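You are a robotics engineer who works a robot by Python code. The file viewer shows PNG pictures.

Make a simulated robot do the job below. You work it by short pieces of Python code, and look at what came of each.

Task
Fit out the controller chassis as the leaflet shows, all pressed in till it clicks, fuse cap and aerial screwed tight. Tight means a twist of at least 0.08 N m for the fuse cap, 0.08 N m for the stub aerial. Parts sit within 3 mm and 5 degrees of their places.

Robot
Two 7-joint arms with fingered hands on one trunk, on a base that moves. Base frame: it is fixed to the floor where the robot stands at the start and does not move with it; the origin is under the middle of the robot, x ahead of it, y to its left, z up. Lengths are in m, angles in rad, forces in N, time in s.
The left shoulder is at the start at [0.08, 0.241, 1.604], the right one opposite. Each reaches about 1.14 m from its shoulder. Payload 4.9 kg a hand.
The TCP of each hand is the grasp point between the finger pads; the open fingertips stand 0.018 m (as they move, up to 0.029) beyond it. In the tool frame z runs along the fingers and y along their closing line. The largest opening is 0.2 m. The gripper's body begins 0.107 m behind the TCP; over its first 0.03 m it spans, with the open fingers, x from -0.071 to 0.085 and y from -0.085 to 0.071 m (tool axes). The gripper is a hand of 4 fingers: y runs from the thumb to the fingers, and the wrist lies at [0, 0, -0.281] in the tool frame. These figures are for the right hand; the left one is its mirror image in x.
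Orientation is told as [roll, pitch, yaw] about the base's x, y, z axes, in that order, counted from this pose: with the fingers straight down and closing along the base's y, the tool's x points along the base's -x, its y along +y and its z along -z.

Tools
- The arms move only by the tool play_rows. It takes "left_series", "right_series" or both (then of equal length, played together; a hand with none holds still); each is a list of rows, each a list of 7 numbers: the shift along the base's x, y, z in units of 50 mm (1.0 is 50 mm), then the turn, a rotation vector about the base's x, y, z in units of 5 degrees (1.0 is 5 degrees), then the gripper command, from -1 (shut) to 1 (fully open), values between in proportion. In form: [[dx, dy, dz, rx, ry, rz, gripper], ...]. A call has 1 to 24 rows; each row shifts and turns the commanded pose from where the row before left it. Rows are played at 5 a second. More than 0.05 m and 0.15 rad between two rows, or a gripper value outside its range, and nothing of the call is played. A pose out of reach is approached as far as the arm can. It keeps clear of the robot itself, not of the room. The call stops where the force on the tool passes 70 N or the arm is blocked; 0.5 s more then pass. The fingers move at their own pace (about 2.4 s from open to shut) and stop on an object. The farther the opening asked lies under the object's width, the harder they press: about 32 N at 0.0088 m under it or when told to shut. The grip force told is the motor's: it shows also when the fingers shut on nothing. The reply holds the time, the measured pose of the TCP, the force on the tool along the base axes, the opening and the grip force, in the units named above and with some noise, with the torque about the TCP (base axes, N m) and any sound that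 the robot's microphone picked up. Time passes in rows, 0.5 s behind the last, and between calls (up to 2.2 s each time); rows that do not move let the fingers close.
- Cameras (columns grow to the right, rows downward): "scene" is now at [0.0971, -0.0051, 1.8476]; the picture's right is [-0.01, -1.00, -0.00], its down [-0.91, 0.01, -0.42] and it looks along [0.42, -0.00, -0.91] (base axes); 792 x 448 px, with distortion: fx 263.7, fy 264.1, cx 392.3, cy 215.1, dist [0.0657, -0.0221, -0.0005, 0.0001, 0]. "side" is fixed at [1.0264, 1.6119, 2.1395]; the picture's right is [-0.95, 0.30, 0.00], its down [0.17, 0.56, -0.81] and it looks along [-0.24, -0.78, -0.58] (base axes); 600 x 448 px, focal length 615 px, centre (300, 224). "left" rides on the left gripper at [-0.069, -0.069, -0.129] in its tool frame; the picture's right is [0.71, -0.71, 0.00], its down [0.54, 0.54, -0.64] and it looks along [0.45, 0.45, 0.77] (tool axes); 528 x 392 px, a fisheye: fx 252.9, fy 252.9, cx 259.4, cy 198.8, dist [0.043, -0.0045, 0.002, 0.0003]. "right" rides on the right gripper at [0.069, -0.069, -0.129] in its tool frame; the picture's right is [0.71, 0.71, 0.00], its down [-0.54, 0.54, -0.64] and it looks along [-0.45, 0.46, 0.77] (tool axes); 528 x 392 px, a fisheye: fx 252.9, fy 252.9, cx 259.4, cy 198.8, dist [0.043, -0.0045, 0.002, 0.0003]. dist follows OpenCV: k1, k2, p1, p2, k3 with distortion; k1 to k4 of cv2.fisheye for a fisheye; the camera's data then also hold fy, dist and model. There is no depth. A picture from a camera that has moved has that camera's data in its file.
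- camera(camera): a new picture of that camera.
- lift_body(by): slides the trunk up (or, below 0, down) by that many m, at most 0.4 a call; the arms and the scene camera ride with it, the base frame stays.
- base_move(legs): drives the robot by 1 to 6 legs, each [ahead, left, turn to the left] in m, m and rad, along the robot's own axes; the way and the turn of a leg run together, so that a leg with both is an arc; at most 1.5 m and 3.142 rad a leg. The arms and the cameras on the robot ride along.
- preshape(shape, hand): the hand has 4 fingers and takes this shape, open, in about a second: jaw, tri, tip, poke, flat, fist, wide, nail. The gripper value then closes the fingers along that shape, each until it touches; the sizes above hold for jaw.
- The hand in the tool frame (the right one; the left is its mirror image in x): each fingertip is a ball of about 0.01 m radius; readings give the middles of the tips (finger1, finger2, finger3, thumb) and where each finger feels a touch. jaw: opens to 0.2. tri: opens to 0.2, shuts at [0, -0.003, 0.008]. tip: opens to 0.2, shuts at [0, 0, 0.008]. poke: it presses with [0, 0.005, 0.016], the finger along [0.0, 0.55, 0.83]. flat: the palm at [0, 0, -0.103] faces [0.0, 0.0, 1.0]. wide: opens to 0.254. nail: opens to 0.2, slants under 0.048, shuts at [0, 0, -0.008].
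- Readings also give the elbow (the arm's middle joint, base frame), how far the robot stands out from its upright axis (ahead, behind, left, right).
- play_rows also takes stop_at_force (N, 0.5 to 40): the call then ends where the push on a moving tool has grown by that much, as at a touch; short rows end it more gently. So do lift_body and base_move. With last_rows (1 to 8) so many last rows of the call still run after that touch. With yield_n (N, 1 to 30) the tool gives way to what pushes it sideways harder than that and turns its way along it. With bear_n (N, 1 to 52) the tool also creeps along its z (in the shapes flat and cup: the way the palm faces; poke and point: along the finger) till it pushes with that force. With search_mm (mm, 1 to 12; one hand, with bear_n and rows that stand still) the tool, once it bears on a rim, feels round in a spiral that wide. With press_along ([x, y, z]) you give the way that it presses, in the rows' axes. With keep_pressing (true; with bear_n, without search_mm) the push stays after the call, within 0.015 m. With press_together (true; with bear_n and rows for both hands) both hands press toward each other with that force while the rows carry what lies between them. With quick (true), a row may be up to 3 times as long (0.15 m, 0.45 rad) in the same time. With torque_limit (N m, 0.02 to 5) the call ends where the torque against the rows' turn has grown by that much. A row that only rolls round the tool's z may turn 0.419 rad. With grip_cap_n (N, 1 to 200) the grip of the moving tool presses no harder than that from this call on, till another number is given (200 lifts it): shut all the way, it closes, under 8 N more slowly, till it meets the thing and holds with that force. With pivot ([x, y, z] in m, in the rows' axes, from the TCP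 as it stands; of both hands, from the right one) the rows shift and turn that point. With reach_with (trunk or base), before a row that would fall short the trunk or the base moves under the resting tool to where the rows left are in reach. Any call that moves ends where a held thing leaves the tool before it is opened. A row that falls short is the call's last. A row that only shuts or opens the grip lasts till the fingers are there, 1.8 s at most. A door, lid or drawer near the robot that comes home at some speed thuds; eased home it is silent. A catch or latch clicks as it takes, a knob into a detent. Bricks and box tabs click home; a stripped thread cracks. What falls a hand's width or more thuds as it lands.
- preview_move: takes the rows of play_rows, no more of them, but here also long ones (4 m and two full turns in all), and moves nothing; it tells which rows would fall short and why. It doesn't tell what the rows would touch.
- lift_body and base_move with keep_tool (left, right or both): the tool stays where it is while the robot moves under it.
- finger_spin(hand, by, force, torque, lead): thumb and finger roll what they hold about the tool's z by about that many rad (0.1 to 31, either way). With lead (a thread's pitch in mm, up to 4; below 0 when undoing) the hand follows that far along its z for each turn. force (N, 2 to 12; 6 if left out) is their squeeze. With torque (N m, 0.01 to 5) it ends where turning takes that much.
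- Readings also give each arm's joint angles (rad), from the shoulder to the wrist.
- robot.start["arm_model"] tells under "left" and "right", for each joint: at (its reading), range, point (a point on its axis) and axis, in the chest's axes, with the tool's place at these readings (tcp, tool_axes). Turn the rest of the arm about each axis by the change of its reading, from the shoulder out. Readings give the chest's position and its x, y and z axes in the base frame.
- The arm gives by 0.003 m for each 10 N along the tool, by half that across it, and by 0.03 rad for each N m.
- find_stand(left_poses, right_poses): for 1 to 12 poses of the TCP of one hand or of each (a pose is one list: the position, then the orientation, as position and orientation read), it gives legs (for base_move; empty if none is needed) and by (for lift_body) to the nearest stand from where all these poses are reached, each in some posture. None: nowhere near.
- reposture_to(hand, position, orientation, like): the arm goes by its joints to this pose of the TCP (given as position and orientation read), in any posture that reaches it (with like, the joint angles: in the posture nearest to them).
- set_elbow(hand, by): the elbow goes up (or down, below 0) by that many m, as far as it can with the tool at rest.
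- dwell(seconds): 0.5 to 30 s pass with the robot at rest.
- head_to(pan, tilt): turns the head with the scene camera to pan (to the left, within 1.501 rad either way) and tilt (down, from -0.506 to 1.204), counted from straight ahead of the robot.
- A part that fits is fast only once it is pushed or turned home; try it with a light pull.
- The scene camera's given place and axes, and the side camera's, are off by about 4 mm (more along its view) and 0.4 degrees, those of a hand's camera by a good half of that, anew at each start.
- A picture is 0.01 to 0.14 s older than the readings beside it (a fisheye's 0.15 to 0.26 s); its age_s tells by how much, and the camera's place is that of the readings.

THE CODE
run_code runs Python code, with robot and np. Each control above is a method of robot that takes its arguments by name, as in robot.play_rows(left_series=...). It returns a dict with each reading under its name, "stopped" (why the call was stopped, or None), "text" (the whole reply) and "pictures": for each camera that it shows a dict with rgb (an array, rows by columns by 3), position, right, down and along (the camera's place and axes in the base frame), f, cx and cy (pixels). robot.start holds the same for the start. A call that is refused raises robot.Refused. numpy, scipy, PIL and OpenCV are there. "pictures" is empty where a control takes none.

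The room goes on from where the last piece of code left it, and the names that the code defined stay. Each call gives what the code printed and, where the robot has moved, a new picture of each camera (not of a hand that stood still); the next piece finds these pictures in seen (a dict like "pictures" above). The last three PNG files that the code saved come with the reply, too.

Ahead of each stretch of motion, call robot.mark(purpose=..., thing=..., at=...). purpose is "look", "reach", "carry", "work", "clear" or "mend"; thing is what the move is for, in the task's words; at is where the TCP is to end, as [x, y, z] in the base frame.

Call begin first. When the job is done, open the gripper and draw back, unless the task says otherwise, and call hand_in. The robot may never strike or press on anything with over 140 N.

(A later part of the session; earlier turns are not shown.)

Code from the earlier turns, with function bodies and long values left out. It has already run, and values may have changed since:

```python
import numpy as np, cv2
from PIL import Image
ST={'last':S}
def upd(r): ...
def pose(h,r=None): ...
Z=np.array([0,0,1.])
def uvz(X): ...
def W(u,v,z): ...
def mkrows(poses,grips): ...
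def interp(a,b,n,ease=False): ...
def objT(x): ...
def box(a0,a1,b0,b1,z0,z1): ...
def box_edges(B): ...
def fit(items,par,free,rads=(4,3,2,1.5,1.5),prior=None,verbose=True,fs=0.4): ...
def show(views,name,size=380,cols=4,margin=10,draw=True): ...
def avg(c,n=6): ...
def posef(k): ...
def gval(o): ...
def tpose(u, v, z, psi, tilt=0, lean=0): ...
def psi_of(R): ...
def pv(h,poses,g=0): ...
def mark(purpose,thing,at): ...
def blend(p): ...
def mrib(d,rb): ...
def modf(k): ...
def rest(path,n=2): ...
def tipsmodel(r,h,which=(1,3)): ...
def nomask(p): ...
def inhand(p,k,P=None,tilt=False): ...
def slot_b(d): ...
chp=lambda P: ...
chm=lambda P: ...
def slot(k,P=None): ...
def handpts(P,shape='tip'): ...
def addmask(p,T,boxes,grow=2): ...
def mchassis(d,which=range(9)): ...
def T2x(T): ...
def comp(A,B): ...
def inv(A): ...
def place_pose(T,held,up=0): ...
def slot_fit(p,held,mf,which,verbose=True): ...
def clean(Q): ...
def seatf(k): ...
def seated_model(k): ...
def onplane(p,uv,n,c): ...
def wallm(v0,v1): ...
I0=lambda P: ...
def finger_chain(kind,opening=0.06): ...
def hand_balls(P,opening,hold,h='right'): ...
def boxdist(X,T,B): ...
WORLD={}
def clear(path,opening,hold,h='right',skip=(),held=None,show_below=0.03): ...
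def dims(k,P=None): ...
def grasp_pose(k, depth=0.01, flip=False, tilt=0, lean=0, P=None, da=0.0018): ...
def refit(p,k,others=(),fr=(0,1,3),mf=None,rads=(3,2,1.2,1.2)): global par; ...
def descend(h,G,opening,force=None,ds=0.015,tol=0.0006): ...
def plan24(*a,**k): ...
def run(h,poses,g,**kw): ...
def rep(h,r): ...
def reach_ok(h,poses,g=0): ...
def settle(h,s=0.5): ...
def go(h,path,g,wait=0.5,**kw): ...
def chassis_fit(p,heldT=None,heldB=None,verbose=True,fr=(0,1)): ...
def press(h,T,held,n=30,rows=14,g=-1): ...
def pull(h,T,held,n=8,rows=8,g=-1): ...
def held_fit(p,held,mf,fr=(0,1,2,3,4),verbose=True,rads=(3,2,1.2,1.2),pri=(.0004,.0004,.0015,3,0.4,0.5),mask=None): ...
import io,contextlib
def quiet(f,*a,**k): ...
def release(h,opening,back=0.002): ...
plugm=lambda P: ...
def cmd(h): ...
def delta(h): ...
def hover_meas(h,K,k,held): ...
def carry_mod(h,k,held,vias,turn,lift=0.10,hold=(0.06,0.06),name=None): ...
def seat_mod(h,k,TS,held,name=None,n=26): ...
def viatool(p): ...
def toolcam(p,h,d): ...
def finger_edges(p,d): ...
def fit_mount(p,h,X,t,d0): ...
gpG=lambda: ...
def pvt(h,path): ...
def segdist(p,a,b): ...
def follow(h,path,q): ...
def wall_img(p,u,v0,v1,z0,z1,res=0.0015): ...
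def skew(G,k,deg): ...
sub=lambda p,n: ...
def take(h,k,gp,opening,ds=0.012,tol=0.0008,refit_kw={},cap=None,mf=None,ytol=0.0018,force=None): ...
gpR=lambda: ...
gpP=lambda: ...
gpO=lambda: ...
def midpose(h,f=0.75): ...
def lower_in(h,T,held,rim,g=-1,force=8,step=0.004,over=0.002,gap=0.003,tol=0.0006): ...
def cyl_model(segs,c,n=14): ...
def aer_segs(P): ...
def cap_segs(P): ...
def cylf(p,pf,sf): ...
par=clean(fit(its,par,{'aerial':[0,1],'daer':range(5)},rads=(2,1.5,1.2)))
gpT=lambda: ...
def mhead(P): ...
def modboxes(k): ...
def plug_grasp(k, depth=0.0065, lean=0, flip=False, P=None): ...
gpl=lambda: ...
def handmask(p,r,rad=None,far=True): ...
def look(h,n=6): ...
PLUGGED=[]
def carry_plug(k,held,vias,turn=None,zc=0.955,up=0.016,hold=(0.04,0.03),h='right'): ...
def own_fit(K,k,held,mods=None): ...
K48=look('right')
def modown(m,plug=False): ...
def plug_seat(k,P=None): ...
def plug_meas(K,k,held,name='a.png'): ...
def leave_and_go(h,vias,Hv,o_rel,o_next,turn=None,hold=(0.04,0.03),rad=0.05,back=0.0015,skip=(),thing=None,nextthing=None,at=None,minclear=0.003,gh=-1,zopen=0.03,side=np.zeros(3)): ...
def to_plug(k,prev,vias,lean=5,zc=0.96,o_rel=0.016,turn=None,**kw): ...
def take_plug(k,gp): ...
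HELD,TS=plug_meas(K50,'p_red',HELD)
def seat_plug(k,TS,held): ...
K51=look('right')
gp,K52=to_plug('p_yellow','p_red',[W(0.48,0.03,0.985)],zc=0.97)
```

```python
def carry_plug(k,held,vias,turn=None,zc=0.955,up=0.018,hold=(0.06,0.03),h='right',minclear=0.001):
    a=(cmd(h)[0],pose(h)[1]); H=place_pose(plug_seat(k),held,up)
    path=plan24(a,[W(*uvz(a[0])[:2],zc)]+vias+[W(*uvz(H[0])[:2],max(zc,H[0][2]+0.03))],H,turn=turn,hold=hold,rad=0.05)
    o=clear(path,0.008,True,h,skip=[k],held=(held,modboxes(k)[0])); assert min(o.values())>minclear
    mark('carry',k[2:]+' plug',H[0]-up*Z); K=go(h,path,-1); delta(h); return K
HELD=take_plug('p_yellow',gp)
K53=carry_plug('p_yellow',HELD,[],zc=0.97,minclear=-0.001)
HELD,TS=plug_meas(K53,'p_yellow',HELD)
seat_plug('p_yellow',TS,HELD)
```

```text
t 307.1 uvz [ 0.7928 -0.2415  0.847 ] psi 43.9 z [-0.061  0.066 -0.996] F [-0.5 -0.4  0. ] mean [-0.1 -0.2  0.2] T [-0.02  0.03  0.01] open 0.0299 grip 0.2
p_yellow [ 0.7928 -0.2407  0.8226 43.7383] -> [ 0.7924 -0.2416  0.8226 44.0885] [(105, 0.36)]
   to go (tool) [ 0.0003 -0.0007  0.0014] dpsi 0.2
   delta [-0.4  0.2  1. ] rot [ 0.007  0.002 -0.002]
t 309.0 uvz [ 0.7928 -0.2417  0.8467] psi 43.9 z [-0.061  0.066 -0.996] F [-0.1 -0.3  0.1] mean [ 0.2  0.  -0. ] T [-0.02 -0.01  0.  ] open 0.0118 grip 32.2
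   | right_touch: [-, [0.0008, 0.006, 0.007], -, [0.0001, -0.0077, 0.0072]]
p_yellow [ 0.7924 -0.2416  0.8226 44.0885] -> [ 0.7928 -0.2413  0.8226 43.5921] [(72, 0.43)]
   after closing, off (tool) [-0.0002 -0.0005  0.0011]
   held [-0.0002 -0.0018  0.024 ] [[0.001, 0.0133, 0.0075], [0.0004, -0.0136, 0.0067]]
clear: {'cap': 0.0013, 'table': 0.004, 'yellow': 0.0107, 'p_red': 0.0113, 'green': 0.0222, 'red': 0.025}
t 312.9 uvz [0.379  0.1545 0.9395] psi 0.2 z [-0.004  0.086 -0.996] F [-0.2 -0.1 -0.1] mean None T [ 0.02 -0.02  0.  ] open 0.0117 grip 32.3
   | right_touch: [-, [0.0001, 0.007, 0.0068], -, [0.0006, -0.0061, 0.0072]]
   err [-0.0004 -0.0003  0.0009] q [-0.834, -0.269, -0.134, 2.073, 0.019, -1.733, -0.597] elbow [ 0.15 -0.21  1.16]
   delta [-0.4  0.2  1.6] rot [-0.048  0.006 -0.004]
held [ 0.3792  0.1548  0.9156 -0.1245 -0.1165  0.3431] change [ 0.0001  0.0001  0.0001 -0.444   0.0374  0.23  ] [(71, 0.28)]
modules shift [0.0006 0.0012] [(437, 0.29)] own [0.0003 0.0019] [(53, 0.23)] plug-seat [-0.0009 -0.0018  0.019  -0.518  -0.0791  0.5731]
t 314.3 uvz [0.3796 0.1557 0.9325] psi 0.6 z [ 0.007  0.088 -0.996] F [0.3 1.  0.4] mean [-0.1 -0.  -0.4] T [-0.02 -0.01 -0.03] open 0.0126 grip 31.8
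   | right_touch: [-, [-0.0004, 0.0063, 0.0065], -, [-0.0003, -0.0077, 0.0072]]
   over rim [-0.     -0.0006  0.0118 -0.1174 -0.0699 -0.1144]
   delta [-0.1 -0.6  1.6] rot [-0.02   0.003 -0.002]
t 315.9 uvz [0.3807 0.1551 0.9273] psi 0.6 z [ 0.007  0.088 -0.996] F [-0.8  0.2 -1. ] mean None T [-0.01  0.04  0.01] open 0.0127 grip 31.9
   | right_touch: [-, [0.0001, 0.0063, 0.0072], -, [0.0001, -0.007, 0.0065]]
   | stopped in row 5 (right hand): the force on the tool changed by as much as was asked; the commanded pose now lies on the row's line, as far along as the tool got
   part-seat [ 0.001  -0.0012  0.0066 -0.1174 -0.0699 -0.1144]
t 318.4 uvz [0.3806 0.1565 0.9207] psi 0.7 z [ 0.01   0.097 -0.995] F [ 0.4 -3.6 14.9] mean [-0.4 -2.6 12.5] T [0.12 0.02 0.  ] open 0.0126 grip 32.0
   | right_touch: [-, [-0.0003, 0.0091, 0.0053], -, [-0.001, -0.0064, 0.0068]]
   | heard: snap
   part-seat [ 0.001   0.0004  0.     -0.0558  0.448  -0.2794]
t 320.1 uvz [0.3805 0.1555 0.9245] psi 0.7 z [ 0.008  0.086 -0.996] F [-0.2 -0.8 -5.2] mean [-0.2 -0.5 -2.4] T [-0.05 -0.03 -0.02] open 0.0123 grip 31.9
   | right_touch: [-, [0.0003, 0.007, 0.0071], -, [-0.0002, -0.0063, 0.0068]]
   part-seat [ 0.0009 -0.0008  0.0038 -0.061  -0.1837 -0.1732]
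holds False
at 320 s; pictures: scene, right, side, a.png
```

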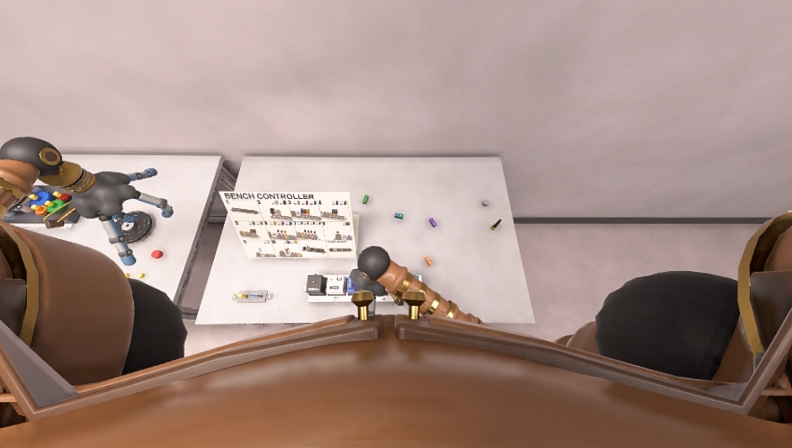

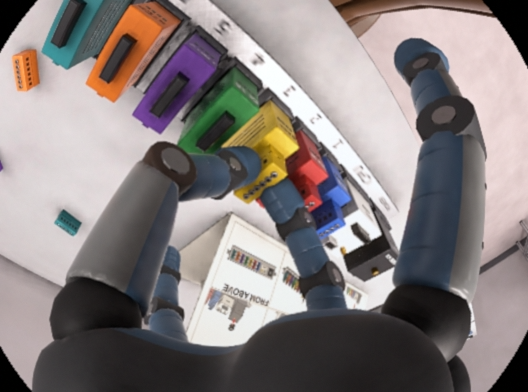

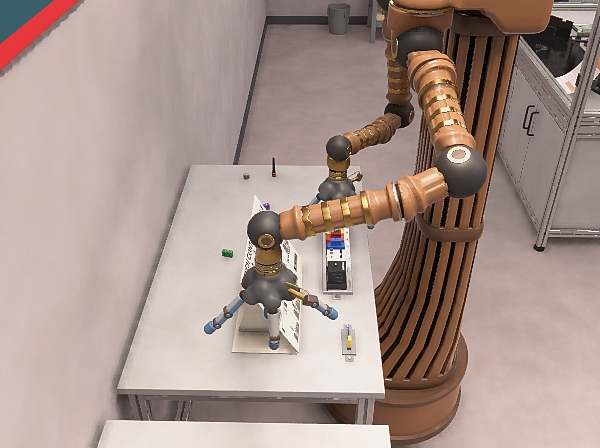

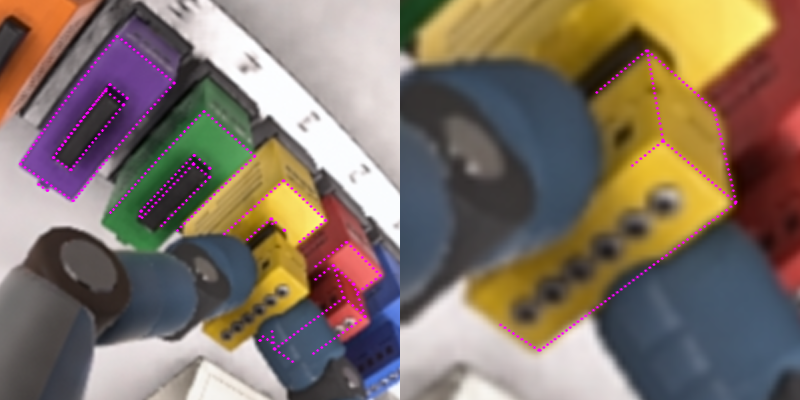

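```python
def plug_gap(K,k,name=None):
    T0=plug_seat(k); P=dict(par,h=T2x((T0[0]-par['dmod'][2]*Z,T0[1])),dgap=np.array([0.001]))
    def mf(P):
        e,bx=mrib(P['dmod'],P['drib']); pb=plugm(P)[1][0]+[0,0,P['dmod'][2]+P['dgap'][0]]
        return [(a,b) for a,b in e if min(a[2],b[2])>0.03]+box_edges(pb),bx+[pb]
    q=fit([(viatool(K),lambda P:objT(P['h']),mf)],P,{'h':[0,1],'dgap':[0]},rads=(3,2,1.2),verbose=False); print(k,'gap',q['dgap'],'sd %.4f'%q['_sd'][('dgap',0)],q['_res'])
    return viatool(K),[(objT(q['h']),mf(q))]
K54=look('right')
show([plug_gap(K48,'p_blue'),plug_gap(K51,'p_red'),plug_gap(K54,'p_yellow')],'a.png',450,margin=5)
show([plug_gap(K54,'p_yellow')],'b.png',450,margin=5,draw=False)
```

```text
p_blue gap [0.002] sd 0.0002 [(107, 0.28)]
p_red gap [-0.0042] sd 0.0003 [(56, 0.35)]
p_yellow gap [-0.0031] sd 0.0002 [(78, 0.3)]
p_yellow gap [-0.0031] sd 0.0002 [(78, 0.3)]
at 320 s; pictures: a.png, b.png
```

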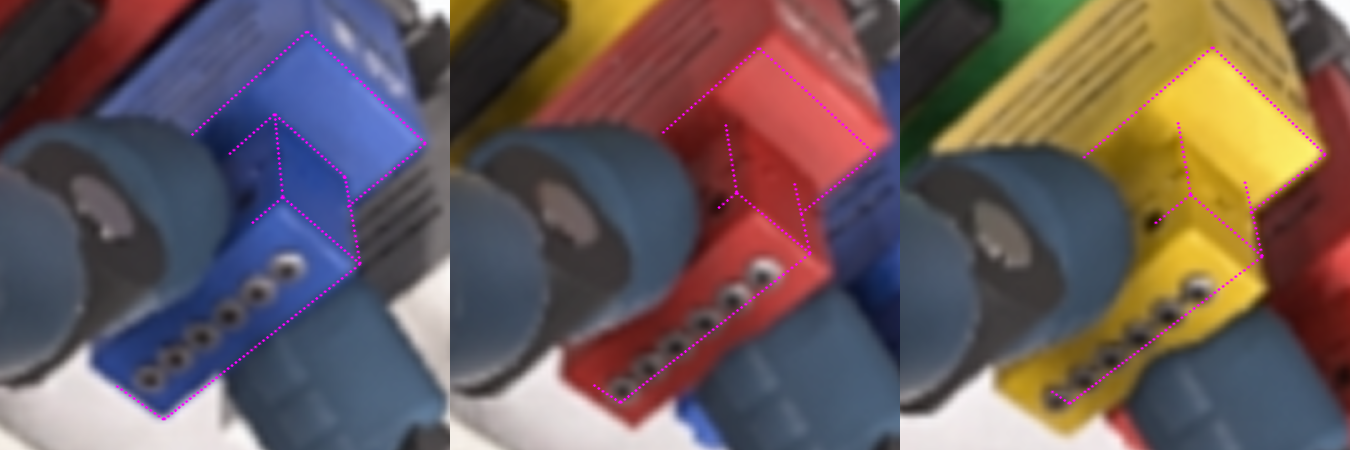

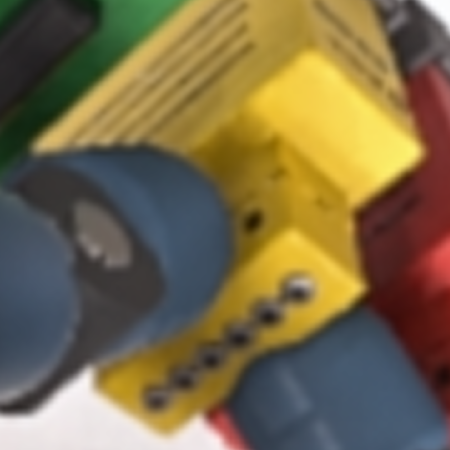

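```python
def plug_gap(K,k,g0=0.003,held=None):
    T0=plug_seat(k); P=dict(par,h=T2x((T0[0]-par['dmod'][2]*Z,T0[1])),dgap=np.array([g0]))
    def mf(P,pl=True):
        e,bx=mrib(P['dmod'],P['drib']); pb=plugm(P)[1][0]+[0,0,P['dmod'][2]+P['dgap'][0]]
        return [(a,b) for a,b in e if min(a[2],b[2])>0.03]+(box_edges(pb) if pl else []),bx+[pb]
    P=clean(fit([(viatool(K),lambda P:objT(P['h']),lambda P:mf(P,False))],P,{'h':[0,1]},rads=(5,3,2),verbose=False))
    q=fit([(viatool(K),lambda P:objT(P['h']),mf)],P,{'h':[0,1],'dgap':[0]},rads=(3,2,1.2),verbose=False); print(k,'gap',q['dgap'],'shift',(q['h']-T2x(T0))[:2],q['_res'])
    return viatool(K),[(objT(q['h']),mf(q))]
show([plug_gap(K48,'p_blue'),plug_gap(K51,'p_red'),plug_gap(K54,'p_yellow')],'a.png',400,margin=5)
```

```text
p_blue gap [0.002] shift [-0.0011 -0.0026] [(107, 0.28)]
p_red gap [0.0029] shift [-0.0019  0.0018] [(110, 0.25)]
p_yellow gap [0.0036] shift [0.0014 0.0017] [(105, 0.27)]
at 320 s; pictures: a.png
```

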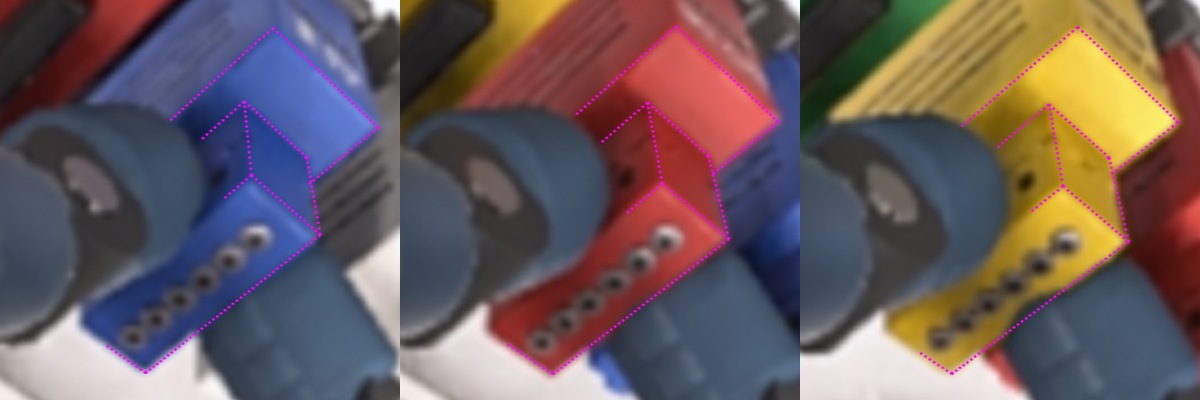

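```python
a=pose('right'); b=(a[0]-0.0025*Z,a[1]); r=run('right',[a,b,b,b],-1); print(T2x(comp(pose('right'),HELD))-T2x(TS))
K55=look('right')
K55f=handmask(dict(K55),ST['last'],far=True)
show([plug_gap(K55,'p_yellow',0.002),plug_gap(K55f,'p_red',0.001),plug_gap(K55f,'p_blue',0.001)],'a.png',400,margin=5)
```

```text
t 321.0 uvz [0.3805 0.1555 0.9241] psi 0.7 z [ 0.008  0.086 -0.996] F [-0.8 -0.5 -0.2] mean [-0.2 -0.6  0.4] T [-0.01  0.04  0.01] open 0.0123 grip 31.7
   | right_touch: [-, [0.0001, 0.0067, 0.0076], -, [-0.0006, -0.0069, 0.0069]]
[ 0.0009 -0.0008  0.0034 -0.061  -0.1837 -0.1732]
p_yellow gap [0.0034] shift [0.0014 0.0016] [(105, 0.32)]
p_red gap [0.0011] shift [0.0003 0.0022] [(71, 0.37)]
p_blue gap [0.0031] shift [ 0.0002 -0.0013] [(87, 0.28)]
at 321 s; pictures: scene, side, a.png
```

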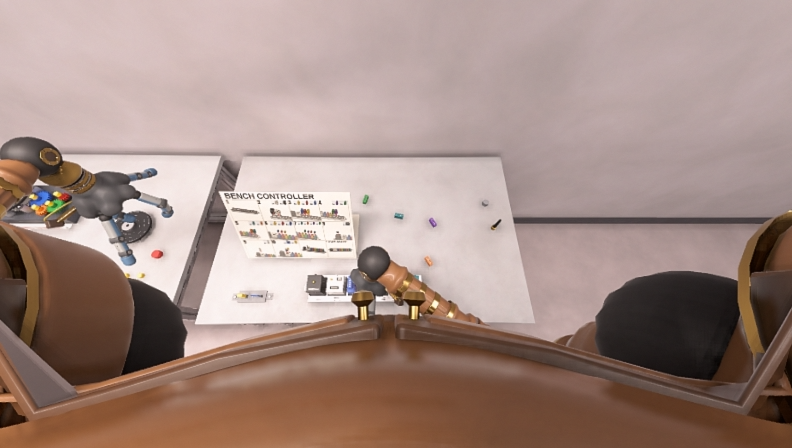

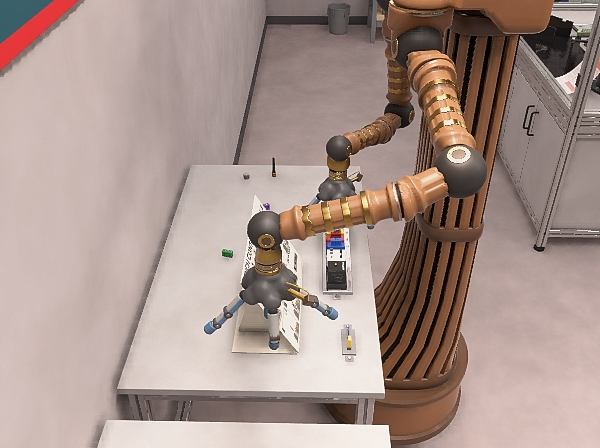

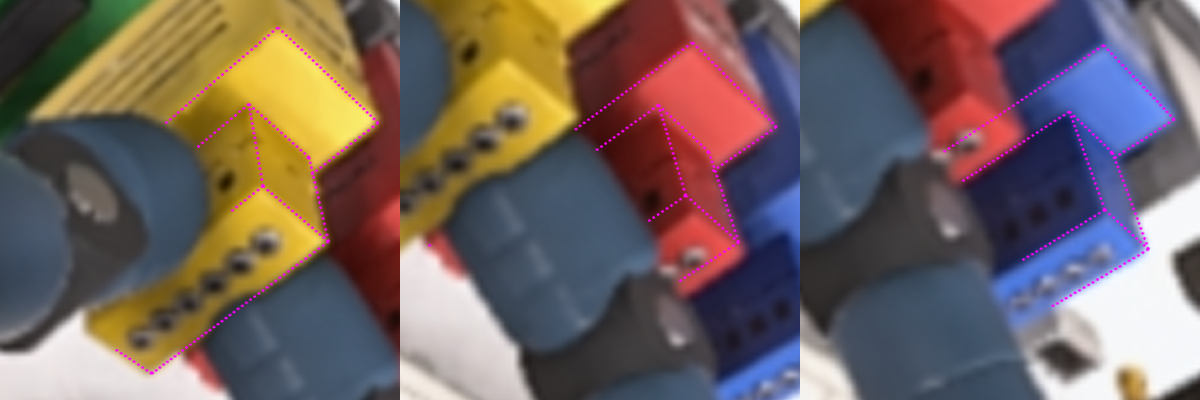

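```python
r,d=press('right',TS,HELD,n=20,rows=11); K56=settle('right'); rep('right',ST['last'])
v1=plug_gap(K56,'p_yellow',0.001)
a=pose('right'); r=run('right',[a]*9,-1,bear_n=1,press_along=[0,0,-1]); print(T2x(comp(pose('right'),HELD))-T2x(TS)); K57=settle('right'); rep('right',ST['last'])
v2=plug_gap(K57,'p_yellow',0.002)
show([v1,v2],'a.png',450,margin=5)
```

```text
t 323.4 uvz [0.3794 0.155  0.9181] psi 0.6 z [ 0.009  0.095 -0.995] F [-2.3 -3.4 19.5] mean [-1.1 -3.2 16.8] T [0.04 0.01 0.  ] open 0.0122 grip 32.8
   | right_touch: [-, [-0.0004, 0.0104, 0.0058], -, [0.0, -0.0067, 0.0071]]
   part-seat [-0.0002 -0.0011 -0.0026 -0.1142  0.3326 -0.2236]
t 323.9 uvz [0.3794 0.155  0.9181] psi 0.7 z [ 0.01   0.093 -0.996] F [-1.8 -4.3 19.6] mean [-2.2 -4.1 19. ] T [ 0.06  0.02 -0.03] open 0.0122 grip 32.0
   | right_touch: [-, [0.0005, 0.01, 0.0057], -, [-0.0005, -0.0069, 0.0069]]
p_yellow gap [0.0006] shift [-0.0007 -0.0007] [(107, 0.19)]
t 325.7 uvz [0.3786 0.1566 0.9201] psi 0.8 z [ 0.009  0.087 -0.996] F [ 0.  -1.3  0.4] mean [-0.5 -0.6  3. ] T [-0.05 -0.01 -0.01] open 0.0124 grip 31.8
   | right_touch: [-, [0.0, 0.0069, 0.0075], -, [0.0, -0.007, 0.0072]]
[-0.001   0.0003 -0.0006  0.054  -0.1257 -0.2297]
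t 326.2 uvz [0.3786 0.1565 0.9201] psi 0.8 z [ 0.009  0.087 -0.996] F [-0.9 -0.3  2.4] mean [0.  0.  1.2] T [-0.04 -0.    0.01] open 0.0124 grip 32.1
   | right_touch: [-, [-0.0002, 0.0067, 0.0071], -, [-0.0002, -0.0066, 0.0066]]
p_yellow gap [0.0008] shift [-0.001   0.0015] [(106, 0.17)]
at 326 s; pictures: scene, right, side, a.png
```

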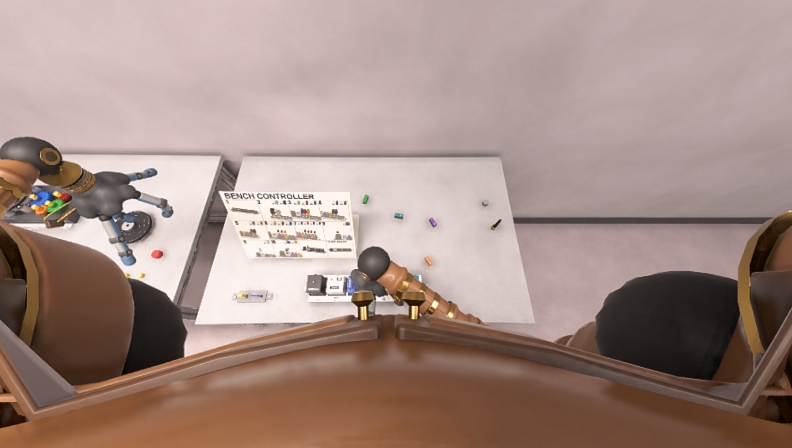

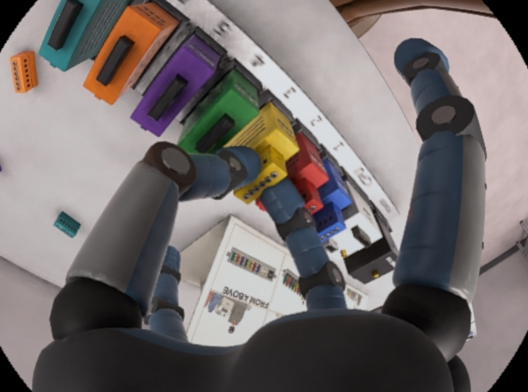

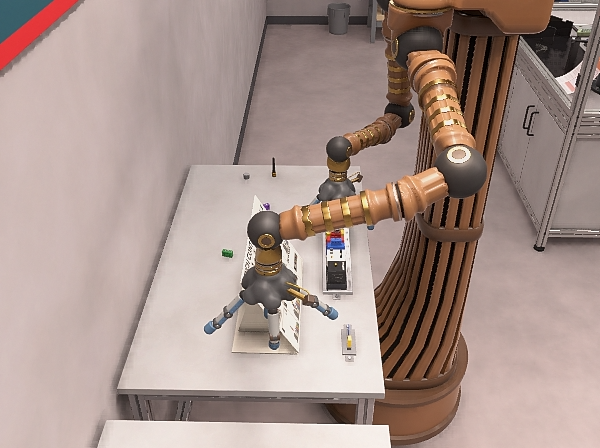

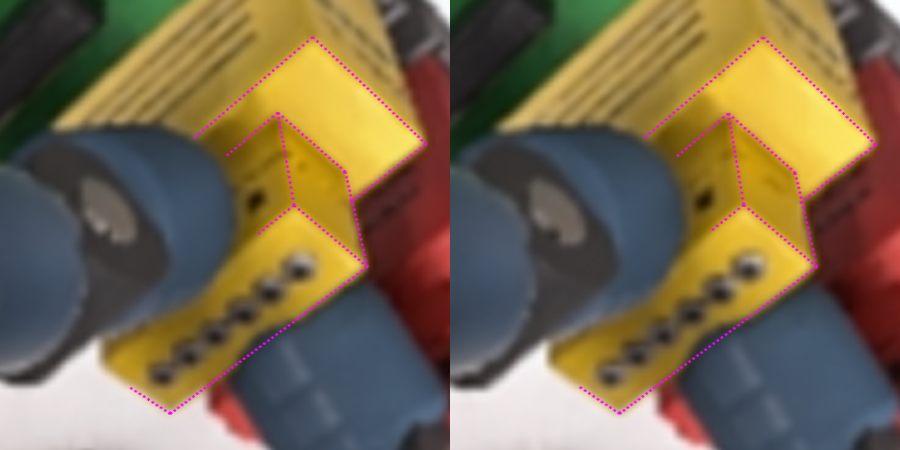

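```python
z0=pose('right')[0][2]; LOG=[]
for i in range(7):
    a=pose('right'); b=(a[0]+0.0012*Z,a[1]); r=upd(robot.play_rows(right_series=mkrows([a,b,b,b,b],-1)))
    K=look('right',3); f=r['right_mean force'][2]
    with contextlib.redirect_stdout(io.StringIO()) as s_: plug_gap(K,'p_yellow',0.001+0.0005*min(i,5))
    print(i,'dz %.4f'%(pose('right')[0][2]-z0),'F',f,r['right_contact_force'][2],r.get('heard'),s_.getvalue().strip())
    if f<-5.5 or pose('right')[0][2]-z0>0.005: break
```

```text
0 dz 0.0003 F -0.9 -0.9 None p_yellow gap [0.0007] shift [-0.0007  0.0015] [(105, 0.2)]
1 dz 0.0006 F -4.03 -4.4 None p_yellow gap [0.0008] shift [-0.0004  0.0006] [(102, 0.18)]
2 dz 0.0010 F -7.42 -6.5 None p_yellow gap [0.0008] shift [-0.0004  0.0005] [(104, 0.22)]
at 329 s; pictures: scene, side
```

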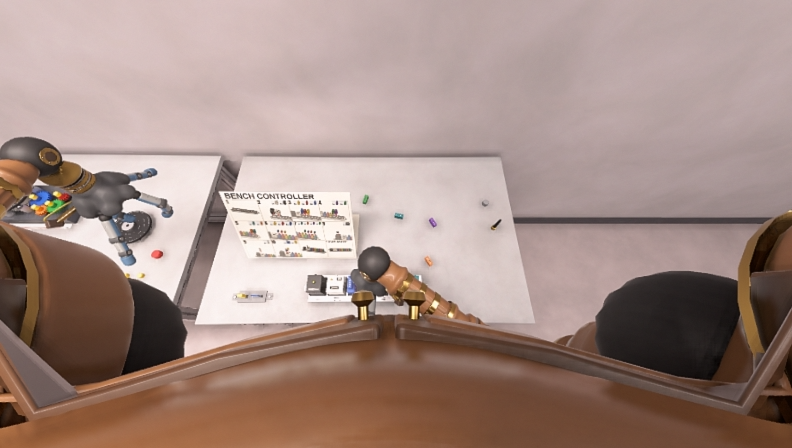

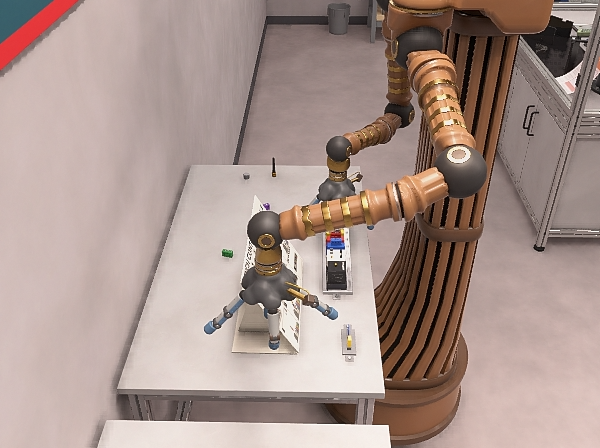

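```python
import inspect
K=look('right'); KY=K
Image.fromarray(K['rgb'].astype(np.uint8)).resize((1056,784),Image.LANCZOS).save('a.png')
vs=[]
for k in ['p_blue','p_red','p_yellow']:
    for g0 in (0.001,0.003):
        v=plug_gap(K,k,g0)
    vs.append(v)
show(vs,'b.png',400,margin=10)
S=avg('scene',6); Image.fromarray(S['rgb'].astype(np.uint8)).resize((1584,896),Image.LANCZOS).save('c.png')
```

```text
p_blue gap [0.0033] shift [-0.0014 -0.0018] [(88, 0.3)]
p_blue gap [0.0033] shift [-0.0014 -0.0018] [(89, 0.3)]
p_red gap [0.0011] shift [-0.0005 -0.0022] [(85, 0.31)]
p_red gap [0.0012] shift [-0.0005 -0.0022] [(87, 0.31)]
p_yellow gap [0.0009] shift [-0.0004  0.0005] [(104, 0.2)]
p_yellow gap [0.0009] shift [-0.0004  0.0005] [(105, 0.22)]
at 329 s; pictures: a.png, b.png, c.png
```

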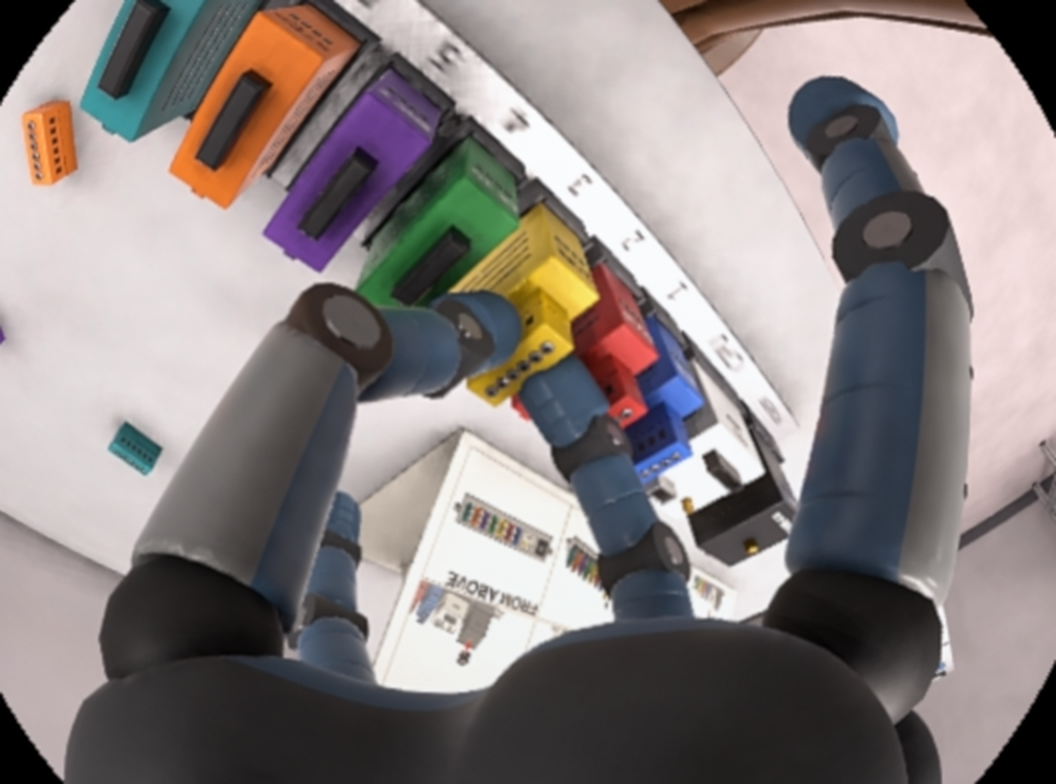

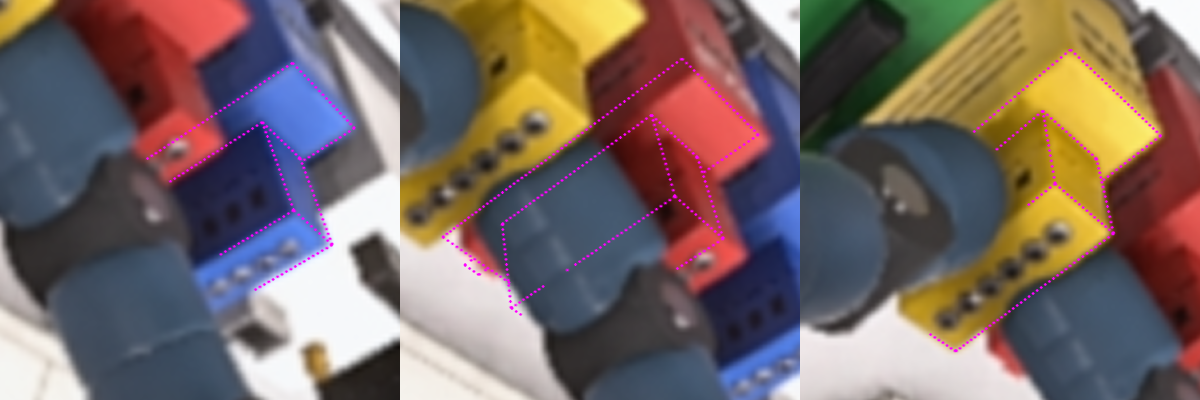

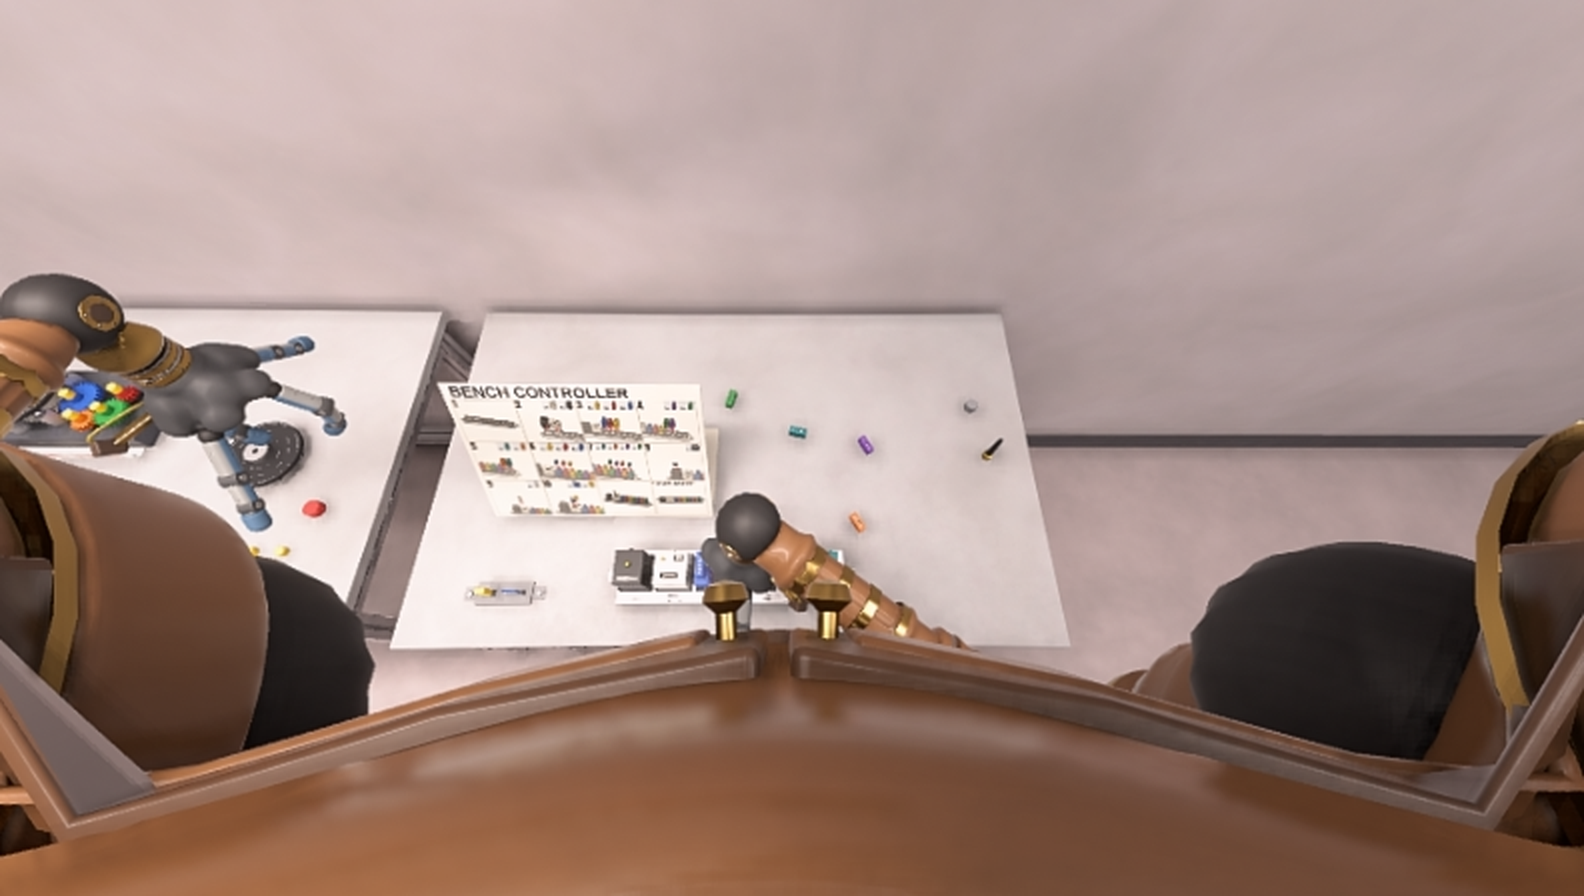

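```python
PLUGGED.append('p_yellow'); WORLD['p_yellow']=(plug_seat('p_yellow'),modboxes('p_yellow'))
h='right'
m=pose(h); a=(cmd(h)[0],m[1]); b=(a[0]-0.0025*Z,a[1])
def top_pose(k,up=0):
    o,R=plug_seat(k); u,v,z=uvz(o); return tpose(u,v,z+0.021+0.0175+up,0)
Hr=top_pose('p_red',0.0075)
print(uvz(a[0]),uvz(Hr[0]))
up1=(b[0]+0.012*Z,b[1]); up2=(W(*uvz(b[0])[:2],0.947),interp(b,Hr,2)[0][1])
mid=(W(0.38,0.176,0.950),Hr[1])
path=[b,up1,up2,mid,Hr]
print(clear(path[:3],0.016,False,h,skip=['p_yellow']),clear(path[2:],0.0,False,h))
print(reach_ok(h,[a]+path))
```

```text
[0.3797 0.1558 0.9232] [0.3801 0.1921 0.9427]
clear: {'p_red': -0.002, 'yellow': 0.0055, 'green': 0.0073, 'red': 0.009}
clear: {'p_red': 0.0073, 'p_yellow': 0.0109, 'p_blue': 0.0192, 'red': 0.0208, 'yellow': 0.0249}
{'leaflet': np.float64(0.06307572522236343), 'wall': np.float64(0.45236493333993566), 'table': np.float64(0.07855757318280356), 'black': np.float64(0.12146925269692681), 'white': np.float64(0.0714713698370413), 'blue': np.float64(0.03911230402382162), 'yellow': np.float64(0.005525957829691307), 'green': np.float64(0.007318386410697741), 'orange': np.float64(0.05873822061787126), 'teal': np.float64(0.08466806373294063), 'red': np.float64(0.009041654909867492), 'purple': np.float64(0.035693655282206145), 'chassis': np.float64(0.043723135026027746), 'leafback': np.float64(0.1124066977156269), 'p_blue': np.float64(0.03250779946175472), 'p_red': np.float64(-0.0020422361204578566), 'p_green': np.float64(0.2179809869395068), 'p_purple': np.float64(0.26411512820187566), 'p_orange': np.float64(0.19165983041686538), 'p_teal': np.float64(0.1768420021142508), 'cap': np.float64(0.4985843918321663), 'aerial': np.float64(0.4624073107473701), 'holder': np.float64(0.308898244301275)} {'leaflet': np.float64(0.03724181812301474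), 'wall': np.float64(0.45185376199047567), 'table': np.float64(0.10211078967563715), 'black': np.float64(0.10115273248846439), 'white': np.float64(0.058936521269730584), 'blue': np.float64(0.03049364329409686), 'yellow': np.float64(0.02493342225232912), 'green': np.float64(0.03216656685417405), 'orange': np.float64(0.08478070931497014), 'teal': np.float64(0.10859672781642152), 'red': np.float64(0.020773883808592054), 'purple': np.float64(0.05900533170521604), 'chassis': np.float64(0.06720916166303308), 'leafback': np.float64(0.09988941058823693), 'p_blue': np.float64(0.019248787773554696), 'p_red': np.float64(0.007266091000936845), 'p_yellow': np.float64(0.010948433929253138), 'p_green': np.float64(0.2223910114274932), 'p_purple': np.float64(0.27321473087810466), 'p_orange': np.float64(0.21305305079307468), 'p_teal': np.float64(0.19027001363913665), 'cap': np.float64(0.5034867813240431), 'aerial': np.float64(0.4720471590597837), 'holder': np.float64(0.2793844959269493)}
True
at 329 s; pictures: scene, side
```

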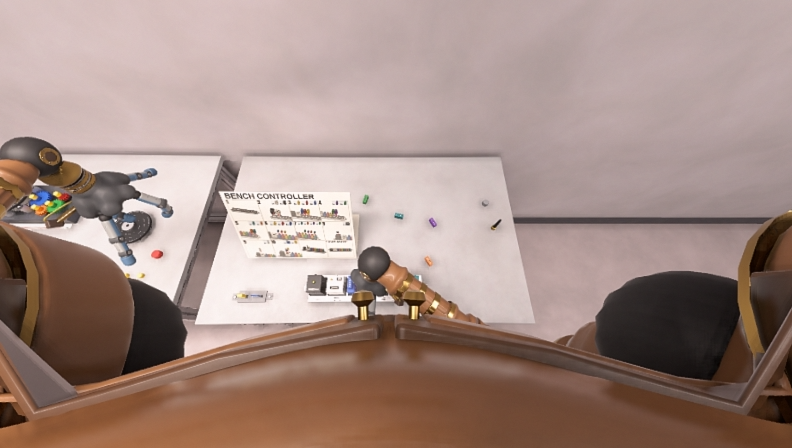

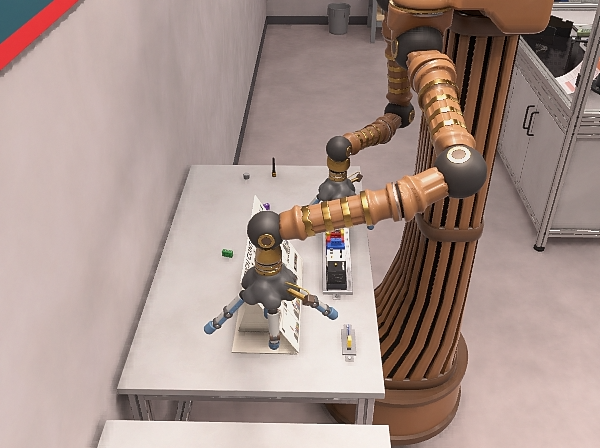

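```python
mark('clear','yellow plug',up2[0])
b=(b[0]+W(0,-0.0005,0),b[1])
r=run(h,[a,b,b],[-1,gval(0.016)])
a=(cmd(h)[0],pose(h)[1])
up1=(a[0]+0.011*Z,a[1]); up2=(W(*uvz(a[0])[:2],0.945)+W(0,0.003,0),interp(a,Hr,2)[0][1])
mark('mend','red plug',Hr[0]-0.0075*Z)
r=run(h,[a,up1,up2,mid,(Hr[0]+0.003*Z+W(0,-0.003,0),Hr[1]),Hr,Hr],[gval(0.016),gval(0.016),-1,-1,-1,-1])
K=settle(h); print(uvz(pose(h)[0]),ST['last']['right_fingertips'],ST['last']['right_opening'])
vs=[plug_gap(K,k,g0) for k,g0 in (('p_blue',0.003),('p_red',0.004),('p_yellow',0.001))]
show(vs,'b.png',400,margin=10)
Image.fromarray(K['rgb'].astype(np.uint8)).resize((1056,784),Image.LANCZOS).save('a.png')
```

```text
t 329.8 uvz [0.38   0.1549 0.9225] psi 0.8 z [ 0.009  0.089 -0.996] F [0.1 0.9 0.9] mean None T [ 0.03 -0.01  0.01] open 0.015 grip 0.0
   | right_touch: [-, [-0.0003, 0.0134, 0.0076], -, [-0.0005, -0.0069, 0.0075]]
t 331.5 uvz [0.3798 0.1906 0.9418] psi -0.3 z [-0.002  0.002 -1.   ] F [ 0.2 -0.   0.9] mean None T [0.02 0.02 0.04] open 0.0 grip 0.1
[0.3797 0.1904 0.9419] [[0.1444, -0.0006, -0.0134], [0.0002, 0.0083, 0.0078], [-0.1452, 0.0, -0.012], [-0.0001, -0.0065, 0.0079]] 0.0
p_blue gap [0.0043] shift [-0.0008 -0.0024] [(97, 0.39)]
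p_red gap [0.0021] shift [-0.0003  0.0015] [(89, 0.36)]
p_yellow gap [0.001] shift [-0.      0.0001] [(149, 0.28)]
at 332 s; pictures: scene, right, side, b.png, a.png
```

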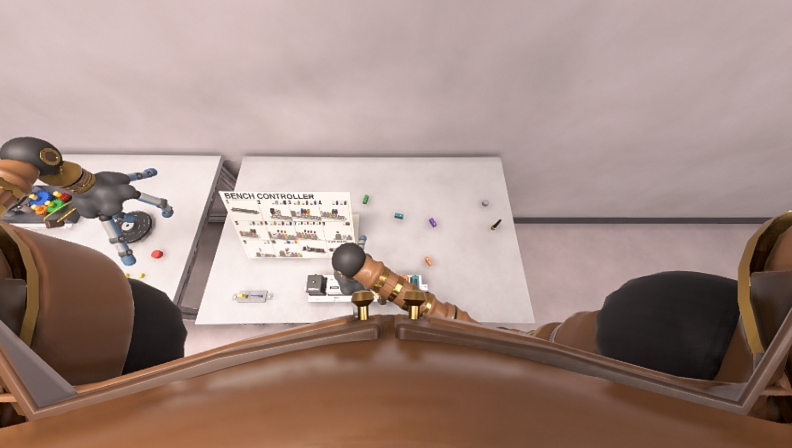

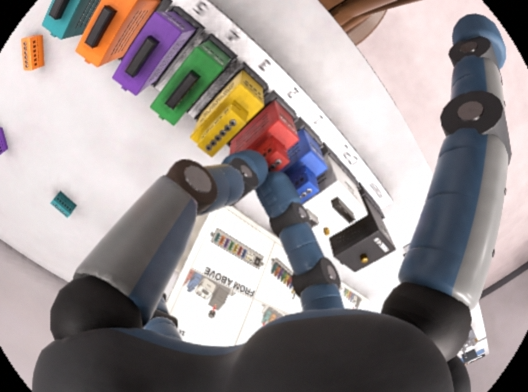

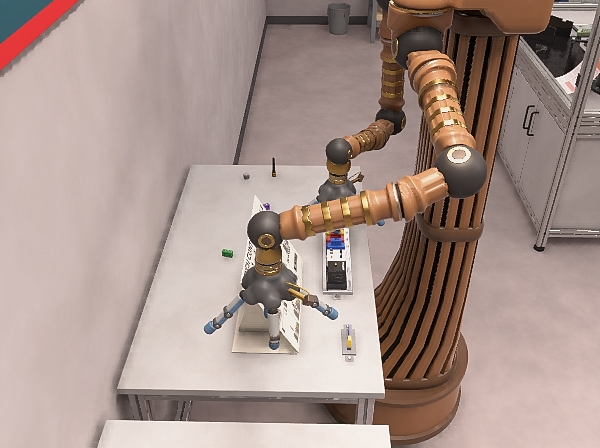

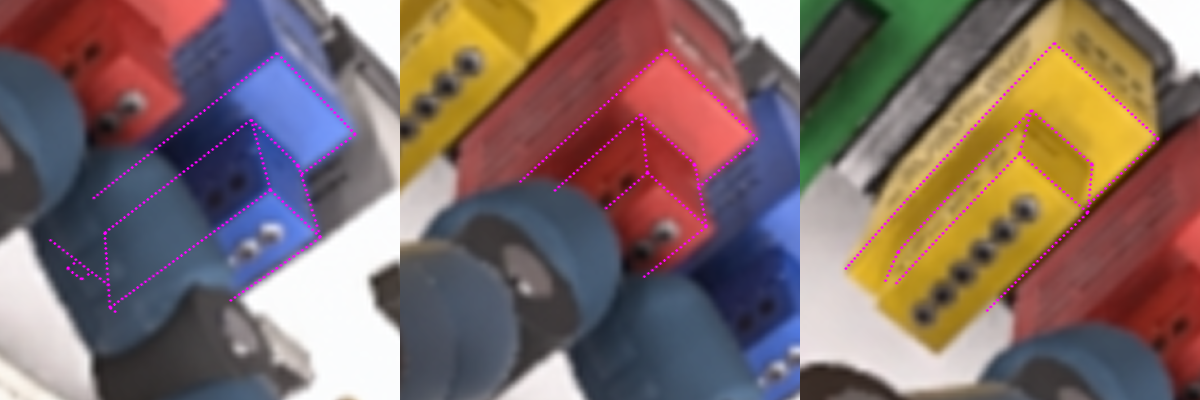

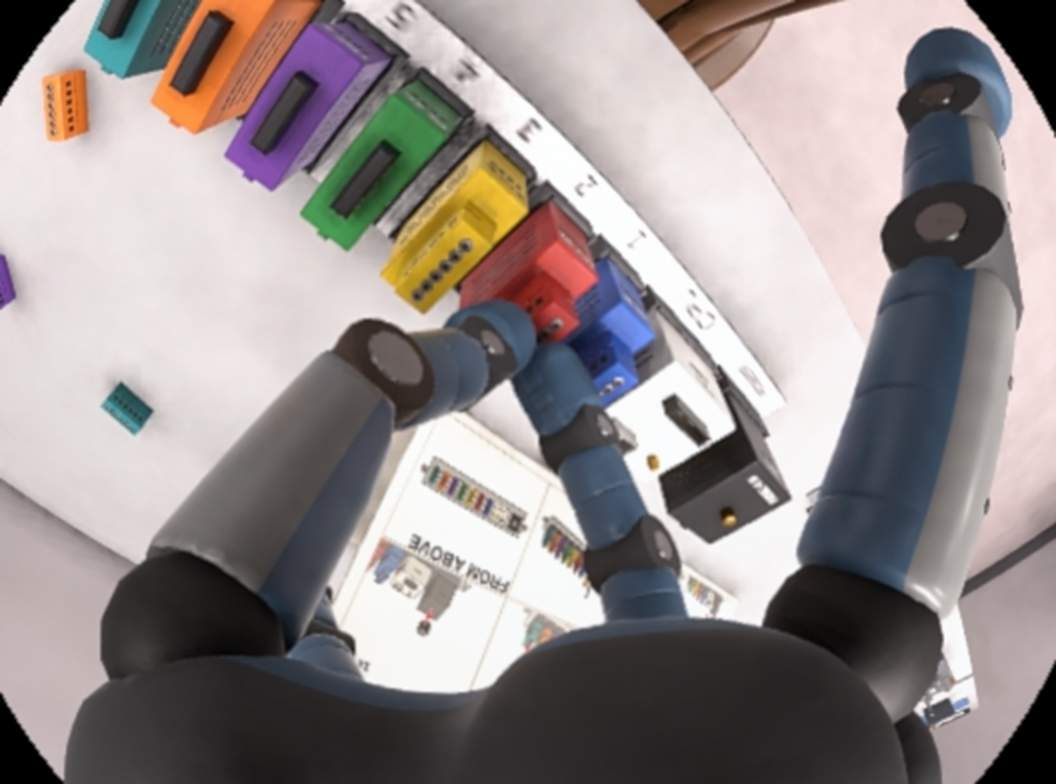

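```python
a=pose(h); b=(a[0]+W(0.0003,0.0018,-0.002),a[1])
r=run(h,[a,b]+[b]*12,-1,bear_n=22,press_along=[0,0,-1])
print(r['text'])
K=look(h); vs=[plug_gap(K,k,g0) for k,g0 in (('p_blue',0.003),('p_red',0.001),('p_red',0.003),('p_yellow',0.001))]
show(vs,'b.png',400,margin=10)
```

```text
t 334.7 uvz [0.3804 0.1948 0.9363] psi -0.1 z [ 0.001  0.006 -1.   ] F [-1.3 -0.1 21.6] mean [-1.8  0.5 20.8] T [ 0.12 -0.01 -0.03] open 0.0 grip 32.0
time_s: 334.7
left_position: [0.7848, 0.6008, 1.1015]
left_orientation: [0.002, -0.007, 2.987]
left_contact_force: [0.8, -0.6, 0.0]
left_mean force: [-0.06, 0.06, -0.02]
left_torque: [0.03, -0.01, 0.01]
left_opening: 0.0744
left_finger_force: 0.0
left_shape: tip
left_fingertips: [[-0.1456, 0.0001, -0.0126], [0.0007, 0.0466, 0.008], [0.1445, 0.0002, -0.0118], [-0.0004, -0.0468, 0.008]]
left_joint angles: [1.749, 1.346, -1.836, 1.646, 1.319, -1.335, -1.452]
left_elbow: [0.3901, 0.667, 1.4958]
right_position: [0.4228, 0.0625, 0.9363]
right_orientation: [0.006, -0.001, -0.329]
right_contact_force: [-1.3, 0.3, 21.6]
right_mean force: [-1.53, 1.03, 20.81]
right_torque: [0.11, -0.05, -0.03]
right_opening: 0.0
right_finger_force: 32.0
right_shape: tip
right_fingertips: [[0.1162, 0.0002, 0.0056], [0.0011, 0.0074, 0.0063], [-0.1151, -0.0004, 0.0077], [0.0004, -0.0047, 0.0072]]
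right_joint angles: [-0.855, -0.141, -0.209, 1.958, -0.028, -1.81, -0.503]
right_elbow: [0.116, -0.2184, 1.1575]
right joints allow a turn about the tool's z of: [3.491, -2.443]
trunk travel left (down, up): [-0.622, 0.218]
robot x, y, heading: [0.1442, 0.036, -0.315]
stands out: [0.595, 0.3, 0.832, 0.347]
chest position: [0.1428, 0.0433, 1.6037]
chest axes: [[0.9504, -0.3111, -0.0007], [0.3111, 0.9504, -0.0028], [0.0016, 0.0024, 1.0]]
head pan, tilt: [-0.01, 1.138]
p_blue gap [0.0045] shift [-0.0005 -0.0012] [(98, 0.35)]
p_red gap [0.0034] shift [-0.0015  0.0009] [(92, 0.25)]
p_red gap [0.0035] shift [-0.0015  0.001 ] [(94, 0.31)]
p_yellow gap [0.0006] shift [0.0004 0.0008] [(152, 0.28)]
at 335 s; pictures: scene, right, side, b.png
```

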